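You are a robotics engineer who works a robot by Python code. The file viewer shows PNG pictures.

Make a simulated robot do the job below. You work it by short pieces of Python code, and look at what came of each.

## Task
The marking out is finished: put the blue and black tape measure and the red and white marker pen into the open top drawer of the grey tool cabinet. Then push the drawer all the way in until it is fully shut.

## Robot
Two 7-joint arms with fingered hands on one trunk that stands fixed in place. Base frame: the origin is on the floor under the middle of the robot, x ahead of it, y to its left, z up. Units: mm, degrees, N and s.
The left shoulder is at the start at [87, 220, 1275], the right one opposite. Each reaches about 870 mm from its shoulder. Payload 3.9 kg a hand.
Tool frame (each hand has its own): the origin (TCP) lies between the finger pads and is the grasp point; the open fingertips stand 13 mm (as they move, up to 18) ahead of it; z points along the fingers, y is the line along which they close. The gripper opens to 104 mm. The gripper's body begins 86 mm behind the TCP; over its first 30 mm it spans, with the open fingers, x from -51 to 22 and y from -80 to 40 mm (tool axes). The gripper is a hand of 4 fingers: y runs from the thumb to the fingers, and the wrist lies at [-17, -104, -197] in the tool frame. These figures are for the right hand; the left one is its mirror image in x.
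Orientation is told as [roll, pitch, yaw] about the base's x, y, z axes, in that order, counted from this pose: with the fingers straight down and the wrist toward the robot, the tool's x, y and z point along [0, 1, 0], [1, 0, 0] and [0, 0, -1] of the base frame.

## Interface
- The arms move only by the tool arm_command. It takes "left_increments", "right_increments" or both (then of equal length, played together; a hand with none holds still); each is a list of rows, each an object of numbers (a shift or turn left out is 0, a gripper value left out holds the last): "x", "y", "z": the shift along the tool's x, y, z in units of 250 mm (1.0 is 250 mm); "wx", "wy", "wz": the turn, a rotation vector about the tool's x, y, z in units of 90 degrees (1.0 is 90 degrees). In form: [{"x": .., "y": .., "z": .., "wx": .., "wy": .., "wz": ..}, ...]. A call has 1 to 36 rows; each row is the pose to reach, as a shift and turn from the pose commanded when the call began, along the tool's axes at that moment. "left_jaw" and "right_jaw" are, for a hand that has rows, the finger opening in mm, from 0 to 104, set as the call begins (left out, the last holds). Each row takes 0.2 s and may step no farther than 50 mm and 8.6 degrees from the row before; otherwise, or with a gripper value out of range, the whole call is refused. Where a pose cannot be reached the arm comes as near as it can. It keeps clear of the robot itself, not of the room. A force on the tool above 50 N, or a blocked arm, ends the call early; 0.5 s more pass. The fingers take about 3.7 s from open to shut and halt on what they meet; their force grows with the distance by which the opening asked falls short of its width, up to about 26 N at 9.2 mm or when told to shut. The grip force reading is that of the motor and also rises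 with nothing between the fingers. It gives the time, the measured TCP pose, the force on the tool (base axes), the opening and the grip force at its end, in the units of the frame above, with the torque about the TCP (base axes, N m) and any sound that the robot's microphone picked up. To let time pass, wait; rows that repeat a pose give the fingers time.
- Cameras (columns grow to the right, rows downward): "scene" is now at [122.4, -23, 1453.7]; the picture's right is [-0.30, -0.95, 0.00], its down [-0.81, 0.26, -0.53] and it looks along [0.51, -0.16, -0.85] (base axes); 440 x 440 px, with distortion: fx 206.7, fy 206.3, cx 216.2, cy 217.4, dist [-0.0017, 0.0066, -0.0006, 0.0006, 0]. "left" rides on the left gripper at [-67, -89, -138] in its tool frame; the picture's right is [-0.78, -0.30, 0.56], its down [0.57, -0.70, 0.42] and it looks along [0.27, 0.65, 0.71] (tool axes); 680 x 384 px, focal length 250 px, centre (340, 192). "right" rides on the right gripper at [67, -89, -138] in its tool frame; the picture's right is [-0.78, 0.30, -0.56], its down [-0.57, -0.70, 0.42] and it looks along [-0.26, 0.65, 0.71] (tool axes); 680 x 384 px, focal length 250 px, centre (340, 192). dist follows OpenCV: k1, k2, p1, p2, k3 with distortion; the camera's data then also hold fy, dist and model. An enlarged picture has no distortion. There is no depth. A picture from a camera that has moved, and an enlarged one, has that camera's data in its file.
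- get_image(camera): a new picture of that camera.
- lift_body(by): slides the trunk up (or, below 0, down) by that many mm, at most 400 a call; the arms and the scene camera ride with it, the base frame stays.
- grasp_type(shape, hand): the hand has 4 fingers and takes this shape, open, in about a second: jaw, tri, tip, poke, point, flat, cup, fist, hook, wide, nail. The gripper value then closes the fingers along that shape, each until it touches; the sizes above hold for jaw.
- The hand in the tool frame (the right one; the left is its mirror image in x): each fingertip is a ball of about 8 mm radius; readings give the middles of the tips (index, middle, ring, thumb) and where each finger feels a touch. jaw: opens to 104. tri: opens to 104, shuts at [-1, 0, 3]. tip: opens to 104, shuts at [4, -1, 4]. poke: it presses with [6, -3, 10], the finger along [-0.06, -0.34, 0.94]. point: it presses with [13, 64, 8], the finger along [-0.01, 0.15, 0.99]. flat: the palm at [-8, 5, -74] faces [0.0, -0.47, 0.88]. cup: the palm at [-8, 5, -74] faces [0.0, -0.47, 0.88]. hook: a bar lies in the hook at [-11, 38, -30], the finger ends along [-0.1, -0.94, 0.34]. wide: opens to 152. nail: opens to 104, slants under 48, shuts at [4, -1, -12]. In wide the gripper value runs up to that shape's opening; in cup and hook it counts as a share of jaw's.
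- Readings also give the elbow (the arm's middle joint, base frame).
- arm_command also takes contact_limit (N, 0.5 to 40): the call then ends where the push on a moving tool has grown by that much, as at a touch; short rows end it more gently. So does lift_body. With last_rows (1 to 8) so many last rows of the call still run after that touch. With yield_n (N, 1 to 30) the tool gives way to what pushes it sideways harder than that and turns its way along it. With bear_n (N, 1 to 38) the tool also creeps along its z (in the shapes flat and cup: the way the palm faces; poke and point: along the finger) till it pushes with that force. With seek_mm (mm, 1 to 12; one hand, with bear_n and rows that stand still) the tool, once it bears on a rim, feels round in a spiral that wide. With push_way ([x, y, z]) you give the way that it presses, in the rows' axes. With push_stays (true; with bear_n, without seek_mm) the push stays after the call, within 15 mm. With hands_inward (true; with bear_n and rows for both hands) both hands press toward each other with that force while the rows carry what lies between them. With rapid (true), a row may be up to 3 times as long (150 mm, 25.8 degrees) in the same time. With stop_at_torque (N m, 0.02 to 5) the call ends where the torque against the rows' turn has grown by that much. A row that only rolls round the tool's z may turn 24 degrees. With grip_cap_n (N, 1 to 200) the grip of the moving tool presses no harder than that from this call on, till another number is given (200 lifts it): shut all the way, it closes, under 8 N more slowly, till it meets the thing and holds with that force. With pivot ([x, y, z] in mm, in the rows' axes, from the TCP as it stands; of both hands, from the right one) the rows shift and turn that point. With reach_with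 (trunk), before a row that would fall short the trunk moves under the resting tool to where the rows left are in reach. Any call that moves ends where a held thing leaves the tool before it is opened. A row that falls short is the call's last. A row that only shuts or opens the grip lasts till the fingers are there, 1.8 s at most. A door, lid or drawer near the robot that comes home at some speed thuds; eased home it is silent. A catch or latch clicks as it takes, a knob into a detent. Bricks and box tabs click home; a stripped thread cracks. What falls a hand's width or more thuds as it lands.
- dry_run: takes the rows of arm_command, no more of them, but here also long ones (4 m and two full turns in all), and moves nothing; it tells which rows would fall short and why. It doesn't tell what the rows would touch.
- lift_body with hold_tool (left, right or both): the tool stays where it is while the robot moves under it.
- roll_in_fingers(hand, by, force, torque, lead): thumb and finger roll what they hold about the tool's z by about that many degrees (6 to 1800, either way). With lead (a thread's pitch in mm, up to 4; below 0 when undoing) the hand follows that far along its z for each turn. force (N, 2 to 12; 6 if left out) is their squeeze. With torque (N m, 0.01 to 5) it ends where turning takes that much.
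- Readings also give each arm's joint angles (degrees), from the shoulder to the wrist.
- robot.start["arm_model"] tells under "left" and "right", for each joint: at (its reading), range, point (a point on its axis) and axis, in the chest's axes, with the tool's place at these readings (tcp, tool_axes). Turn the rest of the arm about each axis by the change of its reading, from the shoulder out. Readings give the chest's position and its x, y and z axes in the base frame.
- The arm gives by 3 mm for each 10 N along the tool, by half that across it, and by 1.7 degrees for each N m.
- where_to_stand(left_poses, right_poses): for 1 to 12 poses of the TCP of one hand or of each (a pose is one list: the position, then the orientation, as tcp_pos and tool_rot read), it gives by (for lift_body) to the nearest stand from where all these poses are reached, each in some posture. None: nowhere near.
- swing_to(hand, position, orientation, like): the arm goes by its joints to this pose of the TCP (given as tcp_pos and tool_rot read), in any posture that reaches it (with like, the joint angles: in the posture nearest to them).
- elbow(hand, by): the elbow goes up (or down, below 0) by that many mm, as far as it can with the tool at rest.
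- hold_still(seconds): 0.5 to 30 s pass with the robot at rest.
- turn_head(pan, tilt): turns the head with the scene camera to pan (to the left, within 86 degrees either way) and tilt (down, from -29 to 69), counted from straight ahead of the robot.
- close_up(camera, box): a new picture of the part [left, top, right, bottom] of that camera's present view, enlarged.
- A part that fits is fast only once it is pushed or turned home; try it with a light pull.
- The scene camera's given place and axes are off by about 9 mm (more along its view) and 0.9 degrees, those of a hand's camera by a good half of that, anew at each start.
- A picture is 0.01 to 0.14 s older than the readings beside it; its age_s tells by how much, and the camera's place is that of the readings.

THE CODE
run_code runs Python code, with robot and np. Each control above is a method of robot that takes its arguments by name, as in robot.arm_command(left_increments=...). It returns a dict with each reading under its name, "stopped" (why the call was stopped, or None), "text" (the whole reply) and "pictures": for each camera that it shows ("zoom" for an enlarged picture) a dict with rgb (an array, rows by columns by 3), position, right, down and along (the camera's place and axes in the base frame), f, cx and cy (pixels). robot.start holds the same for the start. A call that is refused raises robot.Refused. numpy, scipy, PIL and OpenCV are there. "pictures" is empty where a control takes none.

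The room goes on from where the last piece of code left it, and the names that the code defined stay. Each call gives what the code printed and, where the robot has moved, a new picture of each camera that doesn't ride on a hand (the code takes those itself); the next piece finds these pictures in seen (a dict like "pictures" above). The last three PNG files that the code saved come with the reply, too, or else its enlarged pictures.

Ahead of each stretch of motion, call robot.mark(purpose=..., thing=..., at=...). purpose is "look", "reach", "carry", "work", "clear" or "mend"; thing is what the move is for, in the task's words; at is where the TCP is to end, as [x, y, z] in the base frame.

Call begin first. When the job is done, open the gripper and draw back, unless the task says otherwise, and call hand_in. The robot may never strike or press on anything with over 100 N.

Request:
begin()

```text
The code runs in /workdir/runs/start0.
time_s: 0.0
left_tcp_pos: [593.7, 122.5, 1203.2]
left_tool_rot: [0.0, 0.0, 0.1]
left_force: [0.3, -0.5, -1.0]
left_torque: [-0.01, 0.0, -0.03]
left_finger_gap: 103.5
left_gripper_force: 0.1
left_shape: jaw
left_fingertips: [[-12.0, 59.1, 3.2], [10.8, 59.7, 3.9], [34.8, 60.1, 0.9], [-0.2, -59.6, 0.0]]
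left_joint angles: [56.1, 42.2, -29.5, 114.7, 44.4, -105.9, 54.3]
left_elbow: [323.1, 361.6, 1186.1]
right_tcp_pos: [486.6, -333.8, 1230.8]
right_tool_rot: [-0.1, 0.0, 0.0]
right_force: [0.2, 0.3, -0.3]
right_torque: [-0.02, -0.01, 0.0]
right_finger_gap: 103.6
right_gripper_force: 0.1
right_shape: jaw
right_fingertips: [[12.5, 59.0, 2.9], [-10.4, 60.2, 4.0], [-35.4, 58.6, 0.4], [0.7, -60.0, 0.8]]
right_joint angles: [16.4, 75.1, 15.8, 131.3, 73.7, -96.0, 40.0]
right_elbow: [143.6, -500.7, 1211.5]
trunk travel left (down, up): [-719.0, 221.0]
chest position: [0.6, 0.4, 1265.7]
chest axes: [[1.0, 0.0, -0.0002], [0.0, 1.0, 0.0001], [0.0002, -0.0001, 1.0]]
head pan, tilt: [-17.6, 58.0]
at 0 s; pictures: scene
```

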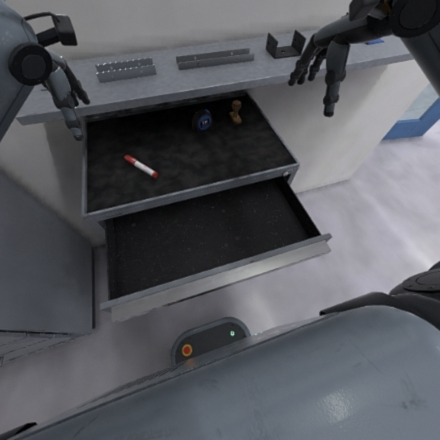

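```python
from PIL import Image
import json
print({k:v for k,v in robot.start.items() if k not in('pictures','text')})
def save(p,name,scale=1):
    im=Image.fromarray(np.array(p['rgb']).astype(np.uint8))
    if scale!=1: im=im.resize((int(im.width*scale),int(im.height*scale)),Image.LANCZOS)
    im.save(name)
def info(p): return {k:v for k,v in p.items() if k!='rgb'}
s0=robot.get_image(camera='scene')['pictures']['scene']
print(info(s0))
save(s0,'s0.png',2.5)
l0=robot.get_image(camera='left')['pictures']['left'];save(l0,'l0.png',1.5)
r0=robot.get_image(camera='right')['pictures']['right'];save(r0,'r0.png',1.5)
print(info(l0),info(r0))
```

```text
{'stopped': None, 'time_s': 0.0, 'left_tcp_pos': [593.7, 122.5, 1203.2], 'left_tool_rot': [0.0, 0.0, 0.1], 'left_force': [0.3, -0.5, -1.0], 'left_torque': [-0.01, 0.0, -0.03], 'left_finger_gap': 103.5, 'left_gripper_force': 0.1, 'left_shape': 'jaw', 'left_fingertips': [[-12.0, 59.1, 3.2], [10.8, 59.7, 3.9], [34.8, 60.1, 0.9], [-0.2, -59.6, 0.0]], 'left_joint angles': [56.1, 42.2, -29.5, 114.7, 44.4, -105.9, 54.3], 'left_elbow': [323.1, 361.6, 1186.1], 'right_tcp_pos': [486.6, -333.8, 1230.8], 'right_tool_rot': [-0.1, 0.0, 0.0], 'right_force': [0.2, 0.3, -0.3], 'right_torque': [-0.02, -0.01, 0.0], 'right_finger_gap': 103.6, 'right_gripper_force': 0.1, 'right_shape': 'jaw', 'right_fingertips': [[12.5, 59.0, 2.9], [-10.4, 60.2, 4.0], [-35.4, 58.6, 0.4], [0.7, -60.0, 0.8]], 'right_joint angles': [16.4, 75.1, 15.8, 131.3, 73.7, -96.0, 40.0], 'right_elbow': [143.6, -500.7, 1211.5], 'trunk travel left (down, up)': [-719.0, 221.0], 'chest position': [0.6, 0.4, 1265.7], 'chest axes': [[1.0, 0.0, -0.0002], [0.0, 1.0, 0.0001], [0.0002, -0.0001, 1.0]], 'head pan, tilt': [-17.6, 58.0], 'arm_model': {'left': {'at': [56.06, 42.2, -29.45, 114.73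, 44.4, -105.91, 54.3], 'range': [[-66.0, 170.0], [-23.0, 147.0], [-147.0, 147.0], [2.0, 144.0], [-164.0, 164.0], [-115.0, 115.0], [-172.0, 172.0]], 'point': [[69.8, 153.6, 0.1], [86.8, 220.5, 8.7], [152.0, 268.5, -22.4], [323.8, 362.5, -81.6], [383.3, 284.8, -25.0], [489.0, 139.7, 134.1], [522.1, 139.7, 90.2]], 'axis': [[0.0001, -0.9554, -0.2954], [0.5582, -0.2451, 0.7927], [-0.7519, -0.5534, 0.3584], [0.0311, -0.5726, -0.8192], [-0.2836, 0.7809, -0.5566], [-0.6484, -0.5838, -0.4886], [-0.6017, -0.0002, 0.7987]], 'slides': [False, False, False, False, False, False, False], 'tcp': [593.4, 123.0, -62.4], 'tool_axes': [[-0.0004, 1.0, 0.0], [1.0, 0.0004, -0.0001], [-0.0001, 0.0, -1.0]]}, 'right': {'at': [16.41, 75.06, 15.79, 131.31, 73.66, -96.02, 39.97], 'range': [[-66.0, 170.0], [-23.0, 147.0], [-147.0, 147.0], [2.0, 144.0], [-164.0, 164.0], [-115.0, 115.0], [-172.0, 172.0]], 'point': [[69.8, -153.4, 0.1], [75.6, -222.7, 0.9], [88.6, -306.0, -19.7], [144.6, -500.0, -52.3], [224.3, -451.6, 11.6], [382.2, -350.7, 161.1], [415.3, -350.6, 117.2]], 'axis': [[-0.0001, -0.9553, 0.2956], [-0.9592, -0.0835, -0.27], [0.1503, -0.9598, -0.237], [-0.4914, -0.2805, 0.8245], [0.5452, 0.6392, 0.5424], [0.5135, -0.766, 0.3866], [0.6018, 0.0004, -0.7986]], 'slides': [False, False, False, False, False, False, False], 'tcp': [486.7, -333.8, -35.4], 'tool_axes': [[-0.0006, 1.0, 0.0], [1.0, 0.0006, 0.0], [0.0, 0.0, -1.0]]}}}
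{'position': array([ 122.4,  -23. , 1453.7]), 'right': array([-0.3023, -0.9532,  0.    ]), 'down': array([-0.8081,  0.2563, -0.5304]), 'along': array([ 0.5056, -0.1603, -0.8477]), 'f': 206.7, 'cx': 216.2, 'cy': 217.4, 'fy': 206.3, 'dist': array([-0.0017,  0.0066, -0.0006,  0.0006,  0.    ]), 'model': 'radial', 'age_s': 0.04}
{'position': array([ 506.1,   55.1, 1341.4]), 'right': array([-0.2959, -0.776 , -0.5571]), 'down': array([-0.7028,  0.5718, -0.4233]), 'along': array([ 0.6469,  0.2662, -0.7146]), 'f': 249.7, 'cx': 340.0, 'cy': 192.0, 'age_s': 0.027} {'position': array([ 398.7, -266.3, 1368.4]), 'right': array([ 0.2972, -0.7749,  0.5577]), 'down': array([-0.7011, -0.5737, -0.4235]), 'along': array([ 0.6482, -0.2652, -0.7138]), 'f': 249.7, 'cx': 340.0, 'cy': 192.0, 'age_s': 0.029}
at 0 s; pictures: s0.png, l0.png, r0.png
```

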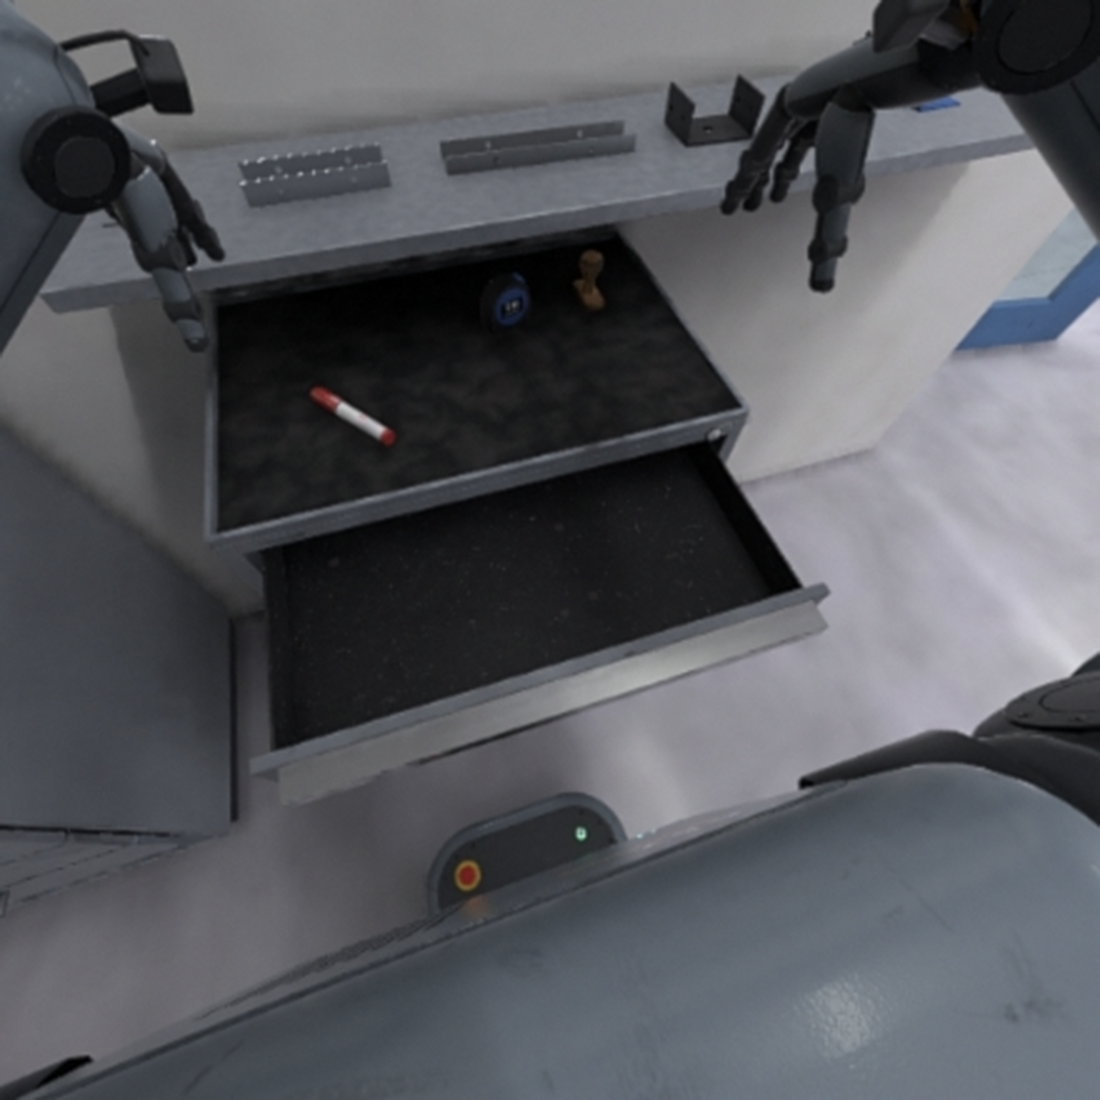

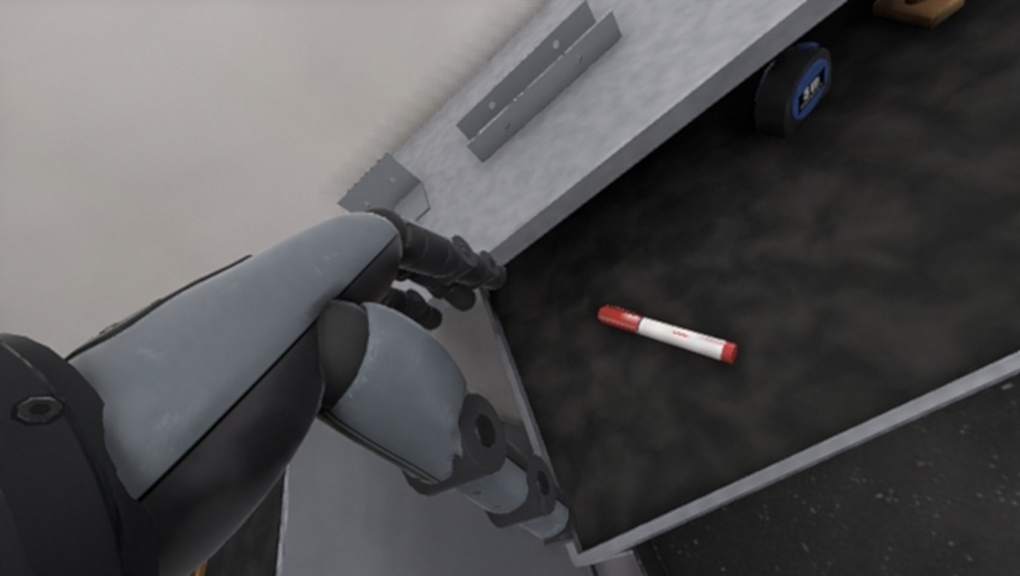

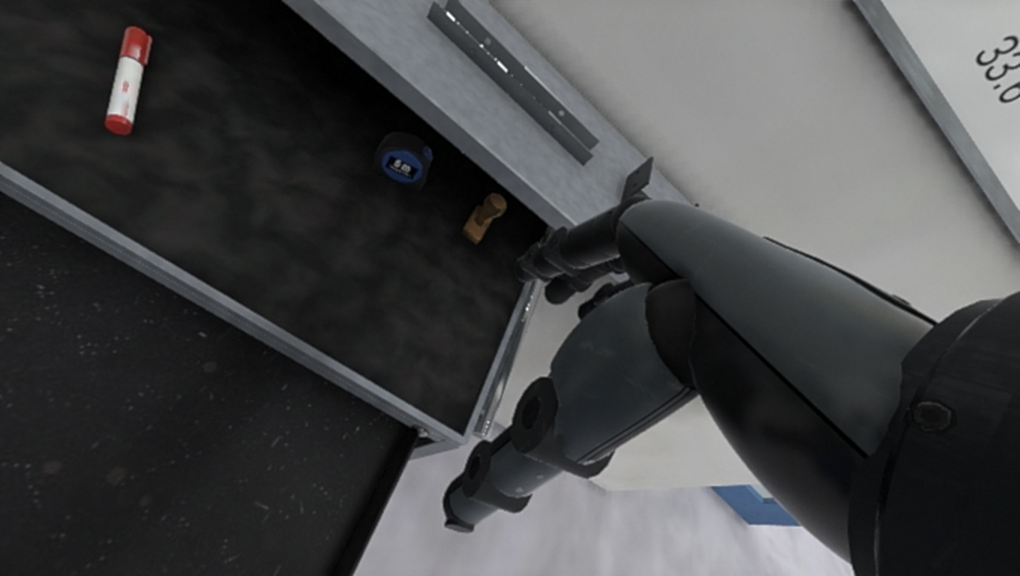

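```python
def cu(cam,box,name=None,gamma=0.6):
    r=robot.close_up(camera=cam,box=box)
    p=r['pictures']['zoom']
    if name:
        a=np.array(p['rgb']).astype(float)/255
        im=Image.fromarray((a**gamma*255).astype(np.uint8)); im.save(name)
    return p
zs=cu('scene',[180,88,254,148],'a.png');print(info(zs),zs['rgb'].shape)
zl=cu('left',[480,10,590,110],'b.png');print(info(zl),zl['rgb'].shape)
zr=cu('right',[235,70,355,175],'c.png');print(info(zr),zr['rgb'].shape)
```

```text
{'position': array([ 122.4,  -23. , 1453.7]), 'right': array([-0.3023, -0.9532,  0.    ]), 'down': array([-0.8081,  0.2563, -0.5304]), 'along': array([ 0.5056, -0.1603, -0.8477]), 'f': 1230.2, 'cx': 215.4, 'cy': 812.0, 'age_s': 0.04} (440, 440, 3)
{'position': array([ 506.1,   55.1, 1341.4]), 'right': array([-0.2959, -0.776 , -0.5571]), 'down': array([-0.7028,  0.5718, -0.4233]), 'along': array([ 0.6469,  0.2662, -0.7146]), 'f': 959.0, 'cx': -408.8, 'cy': 698.9, 'age_s': 0.027} (384, 680, 3)
{'position': array([ 398.7, -266.3, 1368.4]), 'right': array([ 0.2972, -0.7749,  0.5577]), 'down': array([-0.7011, -0.5737, -0.4235]), 'along': array([ 0.6482, -0.2652, -0.7138]), 'f': 913.3, 'cx': 504.6, 'cy': 446.2, 'age_s': 0.029} (384, 680, 3)
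at 0 s; pictures: a.png, b.png, c.png
```

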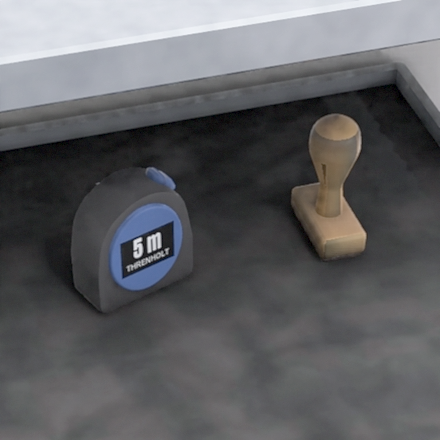

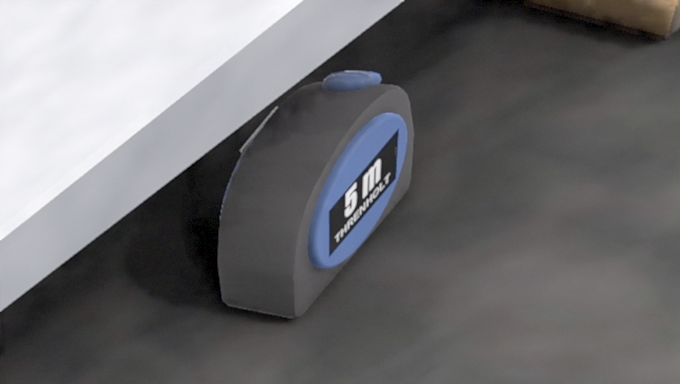

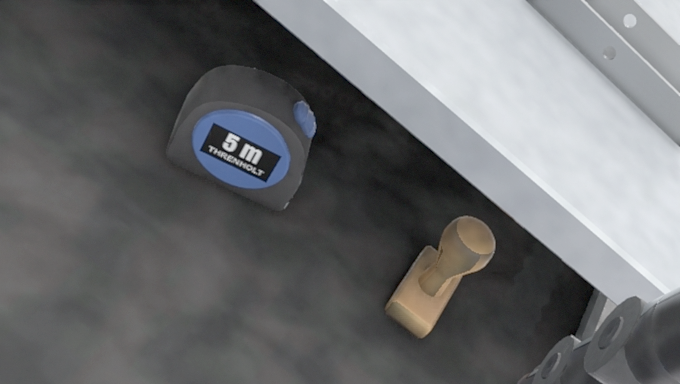

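```python
import cv2
def ray(p,u,v):
    if 'dist' in p:
        K=np.array([[p['f'],0,p['cx']],[0,p['fy'],p['cy']],[0,0,1]])
        x,y=cv2.undistortPoints(np.array([[[u,v]]],float),K,np.array(p['dist']))[0,0]
    else:
        x=(u-p['cx'])/p['f'];y=(v-p['cy'])/p.get('fy',p['f'])
    d=np.array(p['right'])*x+np.array(p['down'])*y+np.array(p['along'])
    return np.array(p['position'],float),d/np.linalg.norm(d)
def tri(*obs):
    A=np.zeros((3,3));b=np.zeros(3);rs=[]
    for p,u,v in obs:
        o,d=ray(p,u,v);M=np.eye(3)-np.outer(d,d);A+=M;b+=M@o;rs.append((o,M))
    X=np.linalg.solve(A,b)
    return X.round(1),[round(float(np.linalg.norm(M@(X-o))),1) for o,M in rs]
def onz(p,u,v,z):
    o,d=ray(p,u,v);return (o+d*(z-o[2])/d[2]).round(1)
def proj(p,X):
    d=np.array(X,float)-p['position'];z=d@p['along']
    return np.array([p['cx']+p['f']*(d@p['right'])/z,p['cy']+p.get('fy',p['f'])*(d@p['down'])/z])
print('label TL',tri((zs,120,244),(zl,329,211),(zr,213,123)))
print('label BL',tri((zs,123,279),(zl,329,256),(zr,200,149)))
print('label TR',tri((zs,173,220),(zl,398,129),(zr,280,156)))
print('label BR',tri((zs,174,256),(zl,395,177),(zr,266,182)))
print('base FL',tri((zs,104,313),(zl,297,318),(zr,167,154)))
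print('base FR',tri((zs,192,272),(zl,410,190),(zr,283,210)))
print('button',tri((zs,161,178),(zl,353,78),(zr,305,118)))
zs1,zl1,zr1=zs,zl,zr
ps=cu('scene',[110,135,175,195],'a.png')
pl=cu('left',[385,180,505,260],'b.png')
pr=cu('right',[20,5,150,100],'c.png')
```

```text
label TL (array([ 792.7, -174.5, 1003.1]), [2.4, 3.0, 0.7])
label BL (array([ 792.9, -174.5,  980.2]), [1.9, 3.1, 1.3])
label TR (array([ 804.5, -211.2, 1004.1]), [2.8, 3.0, 0.4])
label BR (array([ 805.6, -211.6,  980.1]), [2.0, 2.5, 0.5])
base FL (array([ 792.1, -160. ,  960.4]), [1.8, 3.7, 2.3])
base FR (array([ 815. , -226.1,  959.2]), [2.5, 4.6, 2.2])
button (array([ 824.3, -209.9, 1020.1]), [2.5, 2.5, 0.2])
at 0 s; pictures: a.png, b.png, c.png
```

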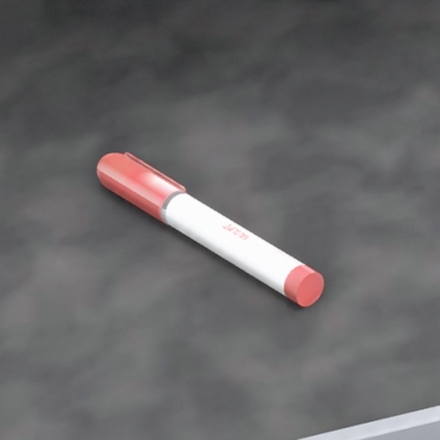

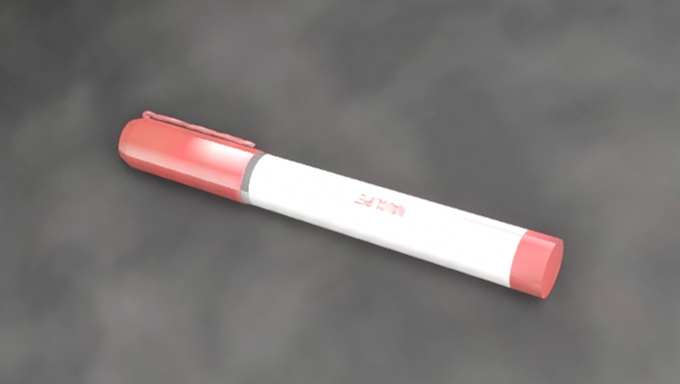

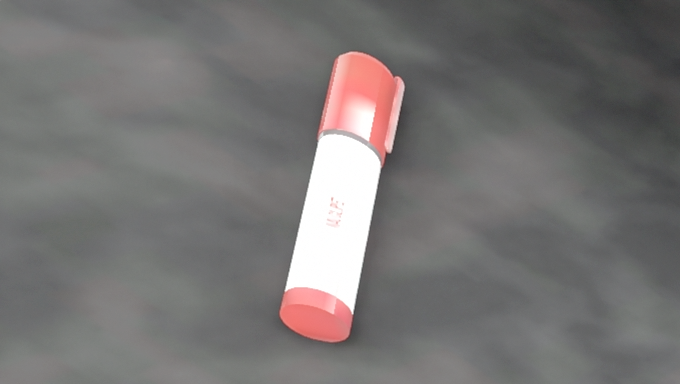

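```python
print('pen end',tri((ps,310,289),(pl,553,268),(pr,315,323)))
print('pen logo',tri((ps,235,232),(pl,381,205),(pr,335,212)))
print('clip tip',tri((ps,185,190),(pl,254,144),(pr,389,151)))
print('clip top',tri((ps,127,154),(pl,146,114),(pr,399,80)))
print('cap',tri((ps,106,165),(pl,128,140),(pr,362,68)))
cs=cu('scene',[265,145,345,265],'a.png')
cs2=cu('scene',[70,200,150,330],'b.png')
cr=cu('right',[200,250,350,384],'c.png')
```

```text
pen end (array([626.3,  21. , 963.4]), [0.4, 3.5, 3.7])
pen logo (array([664.5,  48.2, 972.2]), [0.4, 4.0, 3.9])
clip tip (array([708.1,  68.9, 965.3]), [1.0, 4.2, 3.6])
clip top (array([740.1,  93.5, 967. ]), [1.6, 4.5, 3.5])
cap (array([735.7, 104.1, 965.8]), [2.3, 4.2, 3.1])
at 0 s; pictures: a.png, b.png, c.png
```

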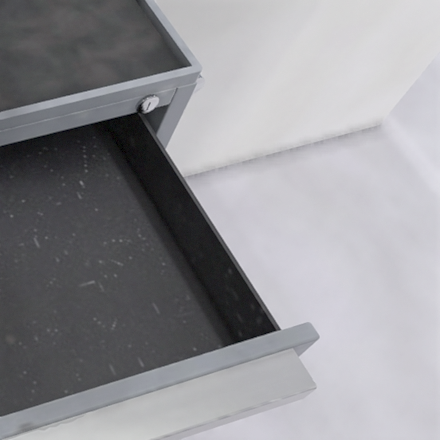

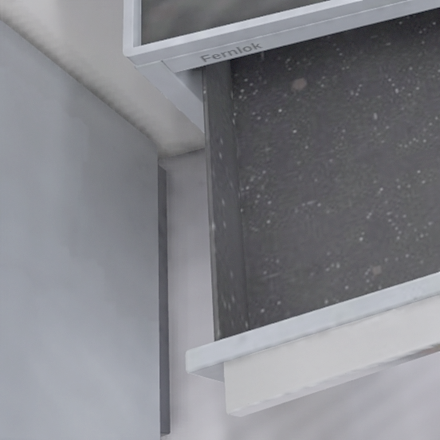

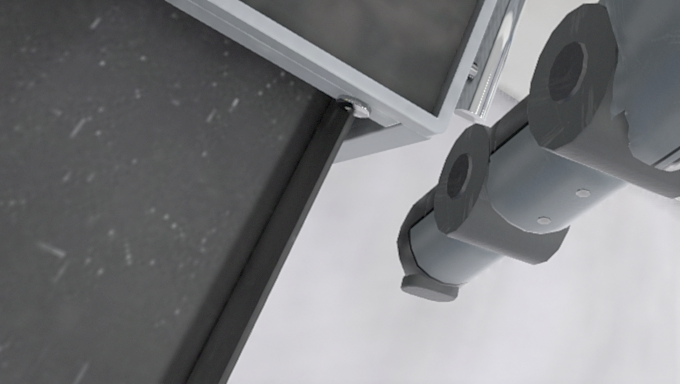

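```python
cl=cu('left',[350,270,550,384],'a.png')
ds=cu('scene',[170,170,310,260],'b.png',0.5)
dr=cu('right',[0,190,300,384],'c.png',0.5)
for n in 'abc':
    im=Image.open(n+'.png');im.resize((im.width*2,im.height*2),Image.LANCZOS).save(n+'.png')
```

```text
at 0 s; pictures: a.png, b.png, c.png
```

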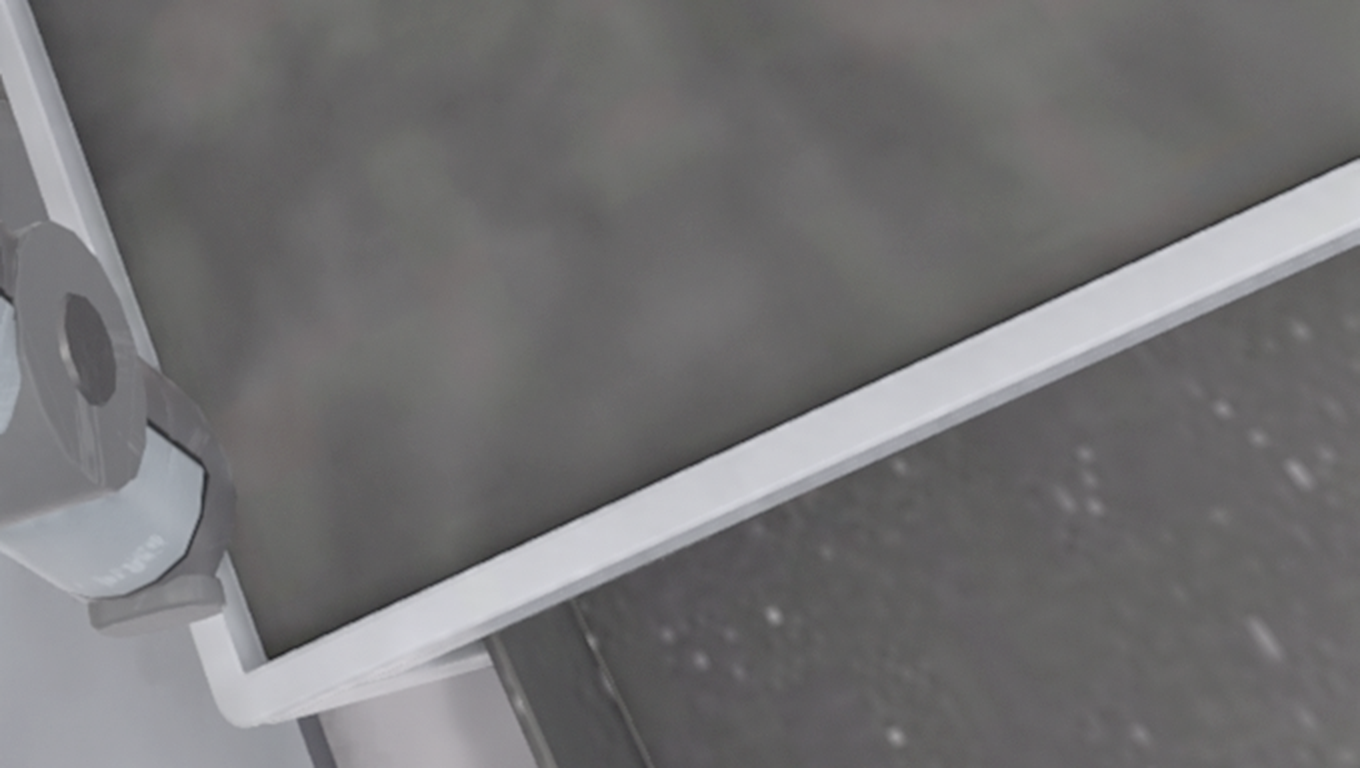

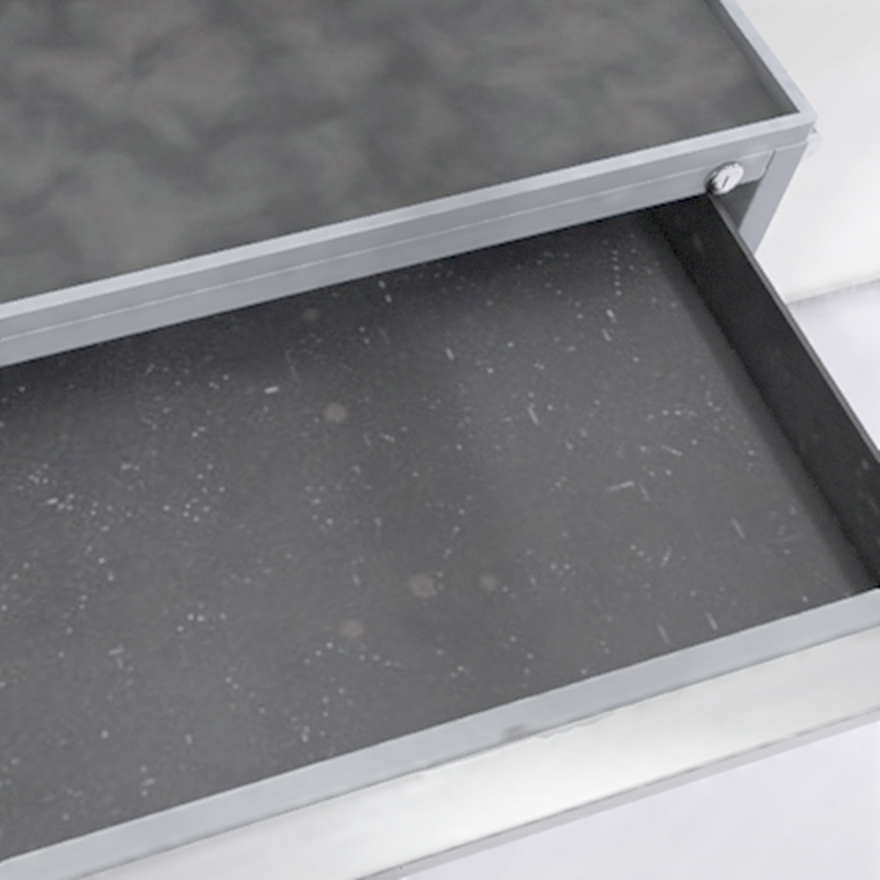

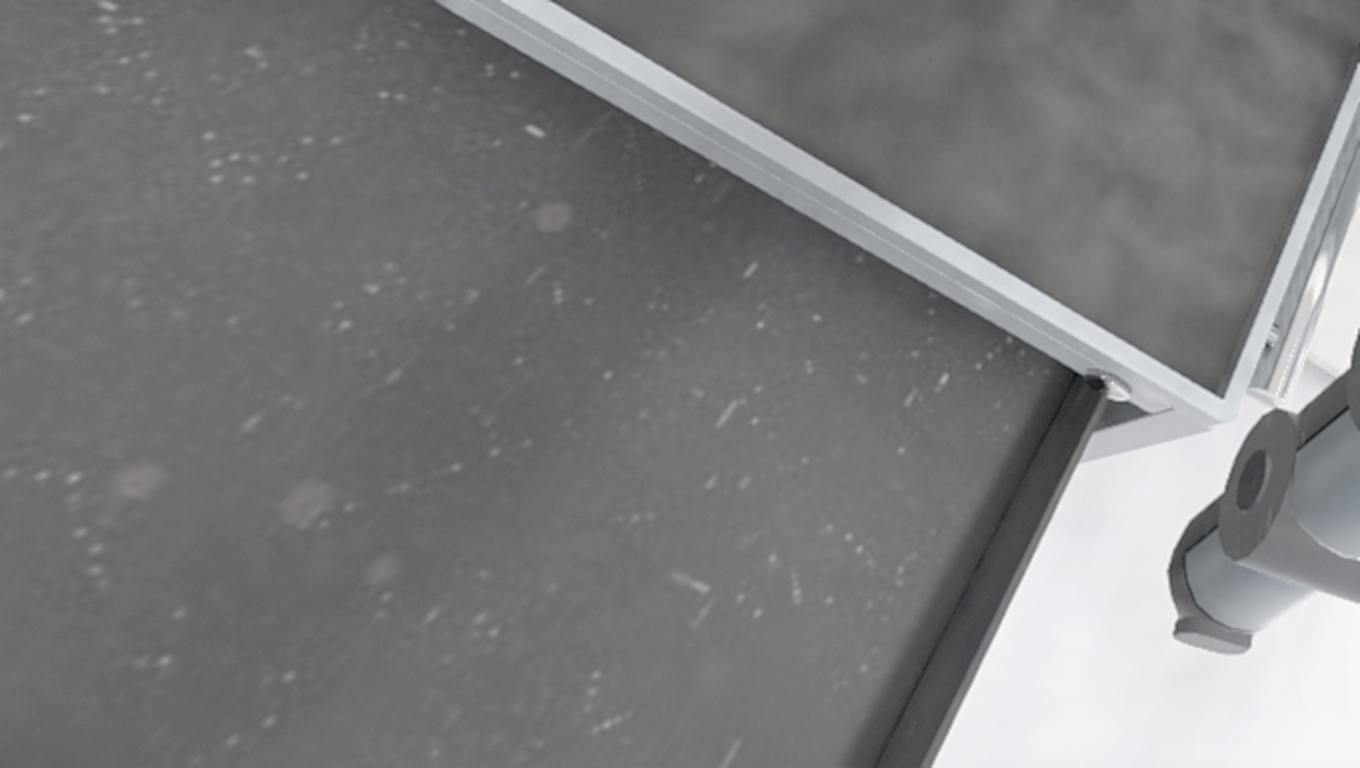

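```python
h=lambda p,u,v:(p,(u-0.5)/2,(v-0.5)/2)
for n,a,b in [('spot1',(335,412),(552,217)),('spot2',(351,628),(138,482)),('spot3',(421,586),(307,502)),('spot4',(488,582),(383,568)),('dash',(271,390),(535,131)),('dash2',(450,354),(750,269)),('dash3',(611,316),(942,381)),('dash4',(623,486),(691,583)),('lock',(727,178),(1112,386)),('corner in',(799,113),(1223,399)),('corner out',(814,121),(1234,418))]:
    print(n,tri(h(ds,*a),h(dr,*b)))
print('left corner in',tri((cs2,135,47),h(cl,247,672)))
print('left corner out',tri((cs2,126,55),h(cl,237,722)))
es=cu('scene',[60,40,270,130],'a.png',0.7)
el=cu('left',[210,0,580,208],'b.png',0.7)
er=cu('right',[170,0,470,180],'c.png',0.7)
for n in 'abc':
    im=Image.open(n+'.png');im.resize((im.width*2,im.height*2),Image.LANCZOS).save(n+'.png')
```

```text
spot1 (array([ 506.4, -169. ,  846.2]), [1.9, 1.9])
spot2 (array([ 380.1, -134.4,  842.7]), [2.7, 2.7])
spot3 (array([ 391.7, -176.9,  842.7]), [2.9, 2.9])
spot4 (array([ 383.1, -210.6,  843.4]), [3.2, 3.2])
dash (array([ 533. , -139.4,  844.4]), [2.0, 2.0])
dash2 (array([ 524.5, -245. ,  846.8]), [2.4, 2.4])
dash3 (array([ 521.4, -345.7,  846.7]), [2.2, 2.2])
dash4 (array([ 413.8, -302. ,  845.4]), [3.1, 3.1])
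lock (array([ 529.4, -396.8,  937.7]), [2.7, 2.7])
corner in (array([ 539.2, -436.3,  964. ]), [2.6, 2.6])
corner out (array([ 537.3, -447.3,  956.8]), [2.3, 2.3])
left corner in (array([537.4, 234.5, 964.1]), [0.1, 0.1])
left corner out (array([530.7, 240.6, 964.7]), [0.6, 0.6])
at 0 s; pictures: a.png, b.png, c.png
```

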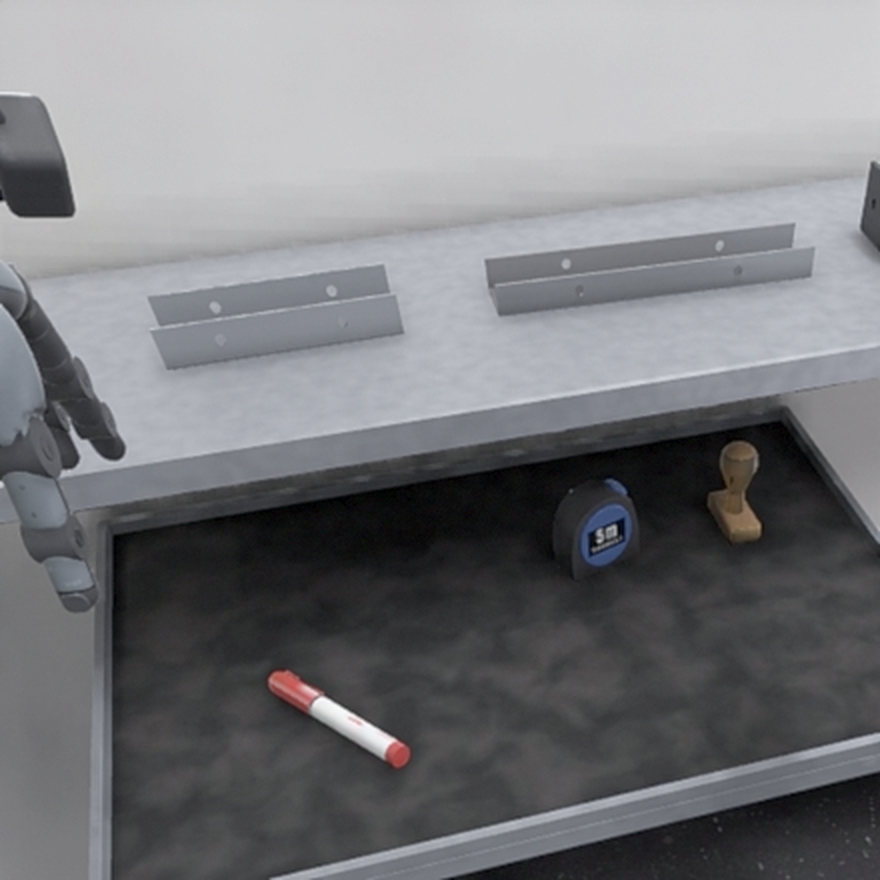

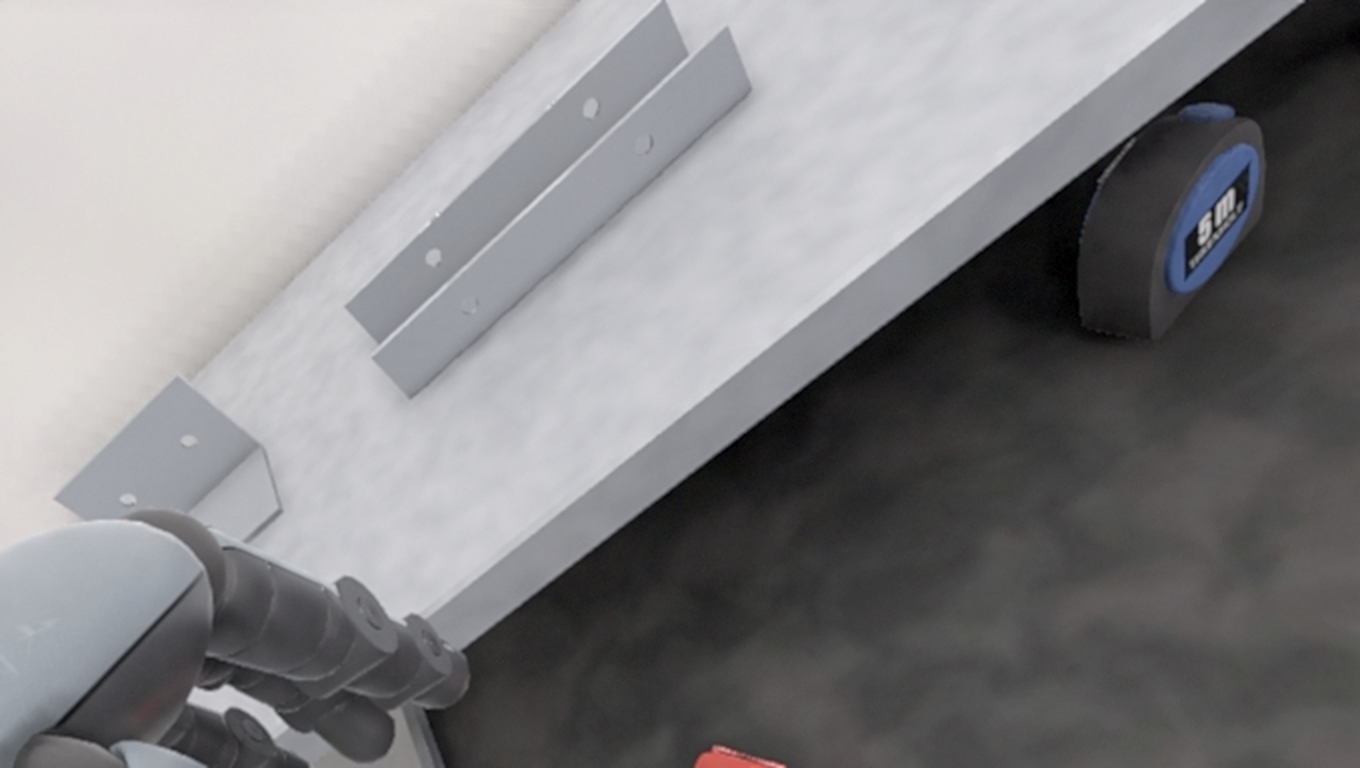

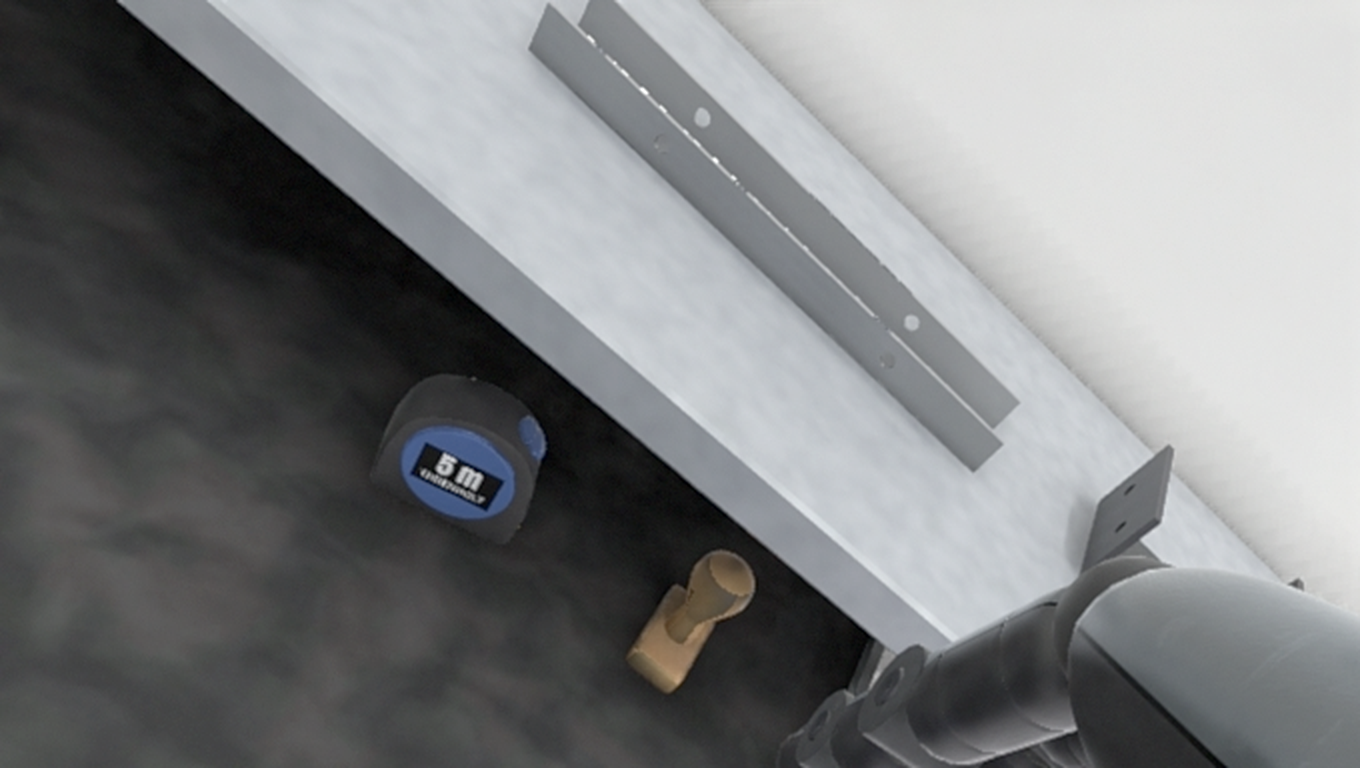

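```python
from scipy.optimize import least_squares
from scipy.spatial.transform import Rotation as Rot, Slerp
obs={
'labTL':[('s',zs,120,244),('l',zl,329,211),('r',zr,213,123)],
'labBL':[('s',zs,123,279),('l',zl,329,256),('r',zr,200,149)],
'labTR':[('s',zs,173,220),('l',zl,398,129),('r',zr,280,156)],
'labBR':[('s',zs,174,256),('l',zl,395,177),('r',zr,266,182)],
'button':[('s',zs,161,178),('l',zl,353,78),('r',zr,305,118)],
'penend':[('s',ps,310,289),('l',pl,553,268),('r',pr,315,323)],
'logo':[('s',ps,235,232),('l',pl,381,205),('r',pr,335,212)],
'clip':[('s',ps,185,190),('l',pl,254,144),('r',pr,389,151)],
'clip2':[('s',ps,127,154),('l',pl,146,114),('r',pr,399,80)],
'lc':[('s',cs2,135,47),('l',*h(cl,247,672))],
'ch_bl':[('s',*h(es,499,315)),('l',*h(el,411,398)),('r',*h(er,529,47))],
'ch_br':[('s',*h(es,812,276)),('l',*h(el,752,88)),('r',*h(er,976,471))],
'ch_tr':[('s',*h(es,815,247)),('l',*h(el,727,27)),('r',*h(er,1002,443))],
'ch_h1':[('s',*h(es,566,264)),('l',*h(el,433,258)),('r',*h(er,702,118))],
'ch_h2':[('s',*h(es,719.5,245.5)),('l',*h(el,590,108)),('r',*h(er,911.5,323))],
}
for n,a,b in [('spot1',(335,412),(552,217)),('spot2',(351,628),(138,482)),('spot3',(421,586),(307,502)),('spot4',(488,582),(383,568)),('dash',(271,390),(535,131)),('dash2',(450,354),(750,269)),('dash3',(611,316),(942,381)),('dash4',(623,486),(691,583)),('rc',(799,113),(1223,399))]:
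    obs[n]=[('s',*h(ds,*a)),('r',*h(dr,*b))]
def adj(p,c):
    q=dict(p);R=Rot.from_rotvec(np.radians(c[3:])).as_matrix()
    q['position']=np.array(p['position'])+c[:3]
    for k in('right','down','along'):q[k]=R@np.array(p[k])
    return q
names=list(obs)
X0=np.array([tri(*[o[1:] for o in obs[n]])[0] for n in names])
sig={'s':np.array([6,6,7,.55,.55,.55]),'l':np.array([3,3,3.5,.3,.3,.3]),'r':np.array([3,3,3.5,.3,.3,.3])}
def res(v):
    C={k:v[6*i:6*i+6] for i,k in enumerate('slr')};X=v[18:].reshape(-1,3);out=[C[k]/sig[k] for k in 'slr']
    for n,x in zip(names,X):
        for k,p,u,vv in obs[n]:
            out.append((proj(adj(p,C[k]),x)-[u,vv])/1.0)
    return np.concatenate(out)
sol=least_squares(res,np.r_[np.zeros(18),X0.ravel()],loss='soft_l1')
C0={k:sol.x[6*i:6*i+6] for i,k in enumerate('slr')}
np.set_printoptions(suppress=True,precision=2,linewidth=160)
print(C0, np.sqrt(np.mean(sol.fun[18:]**2)))
for n,x in zip(names,sol.x[18:].reshape(-1,3)):print(n,x)
S=lambda p:adj(p,C0['s']);L=lambda p:adj(p,C0['l']);Rr=lambda p:adj(p,C0['r'])
def plane(p,a,b):
    o,d1=ray(p,*a);_,d2=ray(p,*b);n=np.cross(d1,d2);n/=np.linalg.norm(n);return n,n@o
def line_at(pls,y):
    A=np.array([[n[0],n[2]] for n,d in pls]);b=np.array([d-n[1]*y for n,d in pls])
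    s=np.linalg.lstsq(A,b,rcond=None)[0];return s,A@s-b
hh=lambda u,v:((u-.5)/2,(v-.5)/2)
low=[plane(S(es),hh(100,508),hh(878,376)),plane(L(el),hh(470,648),hh(1303,2)),plane(Rr(er),hh(120,1),hh(868,633))]
up=[plane(S(es),hh(130,468),hh(878,345)),plane(L(el),hh(428,616),hh(1205,1)),plane(Rr(er),hh(210,1),hh(950,640))]
for y in(100,-200,-400):print(y,line_at(low,y),line_at(up,y))
```

```text
{'s': array([ 5.29, 25.54,  3.54, -1.41,  0.4 ,  0.36]), 'l': array([ 102.97, -290.25,  -58.1 ,   36.26,    7.39,   20.66]), 'r': array([ -7.26, 100.56,  -0.07, -10.21,  -1.5 ,  -0.61])} 14.378492503802457
labTL [ 779.49 -152.39 1007.63]
labBL [ 767.18 -148.83 1010.11]
labTR [ 762.06 -179.85 1043.59]
labBR [ 750.65 -176.53 1047.71]
button [ 766.49 -182.88 1062.22]
penend [651.09  45.2  912.18]
logo [683.62  77.23 918.33]
clip [712.82  86.61 959.42]
clip2 [730.54  99.91 972.07]
lc [ 472.78  211.36 1037.71]
ch_bl [ 744.8   -93.3  1199.98]
ch_br [ 611.64 -233.9  1281.37]
ch_tr [ 609.07 -235.14 1283.3 ]
ch_h1 [ 720.31 -146.19 1231.81]
ch_h2 [ 660.69 -206.31 1253.92]
spot1 [ 516.24 -161.82  834.95]
spot2 [ 389.37 -127.27  825.97]
spot3 [ 400.6  -169.32  830.05]
spot4 [ 391.63 -202.72  833.  ]
dash [ 543.31 -132.76  831.04]
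dash2 [ 537.33 -239.72  835.17]
dash3 [ 539.65 -349.8   829.69]
dash4 [ 422.2  -297.11  839.6 ]
rc [ 562.2  -438.63  952.82]
100 (array([ 813.9 , 1060.04]), array([ 18.24,   6.08, -23.99])) (array([ 839.32, 1069.94]), array([ 19.47,   5.5 , -24.69]))
-200 (array([ 711.48, 1147.23]), array([-1.55, -0.52,  2.03])) (array([ 701.9, 1173.2]), array([-2.05, -0.58,  2.6 ]))
-400 (array([ 643.2 , 1205.35]), array([-14.74,  -4.91,  19.38])) (array([ 610.28, 1242.04]), array([-16.41,  -4.63,  20.8 ]))
at 0 s; pictures: none, as the robot has not moved
```

```python
for n,uv in [('ch_bl',(168,369)),('ch_br',(403,333)),('ch_tr',(396,294)),('ch_h1',(215,307)),('ch_h2',(331,290))]:
    o=obs[n];obs[n]=[o[0],o[2]];obs[n+'L']=[('s',*h(es,*uv)),o[1]]
names=list(obs)
X0=np.array([tri(*[o[1:] for o in obs[n]])[0] for n in names])
sol=least_squares(res,np.r_[np.zeros(18),X0.ravel()],loss='soft_l1')
C0={k:sol.x[6*i:6*i+6] for i,k in enumerate('slr')}
print(C0, np.sqrt(np.mean(sol.fun[18:]**2)))
for n,x in zip(names,sol.x[18:].reshape(-1,3)):print(n,x)
low=[plane(S(es),hh(100,508),hh(878,376)),plane(L(el),hh(470,648),hh(1303,2)),plane(Rr(er),hh(120,1),hh(868,633))]
up=[plane(S(es),hh(130,468),hh(878,345)),plane(L(el),hh(428,616),hh(1205,1)),plane(Rr(er),hh(210,1),hh(950,640))]
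for y in(100,-200,-400):print(y,line_at(low,y),line_at(up,y))
```

```text
{'s': array([ 6.78,  3.28,  2.09, -0.05,  0.78,  0.01]), 'l': array([ 1.6 , -0.29, -1.01,  0.38, -0.15, -0.08]), 'r': array([-4.75, -0.43,  0.47, -0.23, -0.04,  0.39])} 0.2985665128766035
labTL [ 794.94 -172.66  997.39]
labBL [ 795.43 -172.69  973.99]
labTR [ 807.26 -209.6   998.  ]
labBR [ 808.38 -210.22  973.9 ]
button [ 826.66 -208.16 1014.83]
penend [626.77  23.92 957.91]
logo [664.89  51.18 967.03]
clip [708.72  72.11 960.07]
clip2 [740.82  96.95 961.84]
lc [540.96 240.32 956.38]
ch_bl [ 849.51 -129.36 1146.69]
ch_br [ 842.34 -374.76 1146.94]
ch_tr [ 838.1  -372.42 1166.67]
ch_h1 [ 891.13 -191.8  1155.82]
ch_h2 [ 887.37 -314.56 1156.01]
spot1 [ 504.07 -168.18  841.06]
spot2 [ 376.74 -134.13  839.85]
spot3 [ 388.76 -176.69  839.31]
spot4 [ 380.39 -210.63  839.92]
dash [ 530.74 -138.23  839.17]
dash2 [ 523.34 -244.78  840.3 ]
dash3 [ 521.22 -347.04  839.06]
dash4 [ 411.83 -302.56  840.98]
rc [ 540.38 -438.54  957.45]
ch_blL [ 836.25  103.2  1148.83]
ch_brL [ 842.44  -57.82 1147.51]
ch_trL [ 845.21  -58.39 1169.4 ]
ch_h1L [ 885.37   64.92 1161.19]
ch_h2L [ 889.24  -16.12 1160.43]
100 (array([ 730.93, 1123.39]), array([-0.54, -0.47,  1.  ])) (array([ 737.08, 1141.1 ]), array([-0.37, -0.31,  0.67]))
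-200 (array([ 732.19, 1122.81]), array([ 0.03,  0.03, -0.06])) (array([ 731.72, 1144.67]), array([-0.17, -0.14,  0.32]))
-400 (array([ 733.03, 1122.42]), array([ 0.41,  0.36, -0.76])) (array([ 728.15, 1147.05]), array([-0.04, -0.04,  0.08]))
at 0 s; pictures: none, as the robot has not moved
```

```python
def onx(p,u,v,x):
    o,d=ray(p,u,v);return (o+d*(x-o[0])/d[0]).round(1)
def ony(p,u,v,y):
    o,d=ray(p,u,v);return (o+d*(y-o[1])/d[1]).round(1)
print('rim outer top',onz(S(ds),*hh(400,220),957),onz(S(ds),*hh(810,122),957))
print('rail lower edge',[onx(S(ds),*hh(*a),534) for a in[(0,368),(400,269),(640,210),(708,194)]])
print('rail lower edge left',[onx(S(cs2),*a,534) for a in[(176,72),(232,59),(420,13)]])
# right side wall top edge + floor edge
def line_atx(pls,x):
    A=np.array([[n[1],n[2]] for n,d in pls]);b=np.array([d-n[0]*x for n,d in pls]);return np.linalg.solve(A,b)
top=[plane(S(cs),(140,113),(279,330)),plane(Rr(dr),hh(1108,400),hh(927,766))]
flo=[plane(S(ds),hh(643,211),hh(876,588)),plane(Rr(dr),hh(1075,375),hh(873,766))]
for x in (530,400,300):print(x,line_atx(top,x),line_atx(flo,x))
print('base FL',tri((S(zs),104,313),(L(zl),297,318),(Rr(zr),167,154)))
print('base FR',tri((S(zs),192,272),(L(zl),410,190),(Rr(zr),283,210)))
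print('base BL',tri((S(zs),74,285),(L(zl),223,304)))
print('stamp top',tri((S(zs),335,126),(Rr(zr),475,236)))
print('stamp base',[onz(Rr(zr),*a,950) for a in [(386,312),(423,338),(427,247)]],[onz(S(zs),*a,950) for a in [(327,261),(365,252),(292,205)]])
t1=cu('scene',[186,102,220,136],'a.png',0.5)
t2=cu('left',[490,20,570,95],'b.png',0.5)
t3=cu('right',[240,80,300,135],'c.png',0.5)
for n in 'abc':
    im=Image.open(n+'.png');im.resize((im.width*2,im.height*2),Image.LANCZOS).save(n+'.png')
```

```text
rim outer top [ 533.8 -208.3  957. ] [ 533.3 -441.1  957. ]
rail lower edge [array([534. ,   3.6, 917. ]), array([ 534. , -211.6,  917. ]), array([ 534. , -352. ,  916.6]), array([ 534. , -393.7,  915.9])]
rail lower edge left [array([534. , 224.6, 917.9]), array([534. , 176.9, 916.7]), array([534. ,   5.9, 915.9])]
530 [-410.66  893.91] [-407.3   830.45]
400 [-408.18  896.88] [-405.58  835.27]
300 [-406.27  899.17] [-404.26  838.97]
base FL (array([ 794.8, -158.1,  953.9]), [1.2, 0.6, 1.6])
base FR (array([ 818.5, -225. ,  952.1]), [0.3, 2.0, 1.8])
base BL (array([ 822. , -146.5,  956.5]), [0.4, 0.4])
stamp top (array([ 833.6, -324. , 1022.4]), [1.0, 1.0])
stamp base [array([ 807.4, -312.1,  950. ]), array([ 809.1, -340.9,  950. ]), array([ 881.1, -311.7,  950. ])] [array([ 806.4, -314.4,  950. ]), array([ 808., -342.,  950.]), array([ 871.7, -312.9,  950. ])]
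at 0 s; pictures: a.png, b.png, c.png
```

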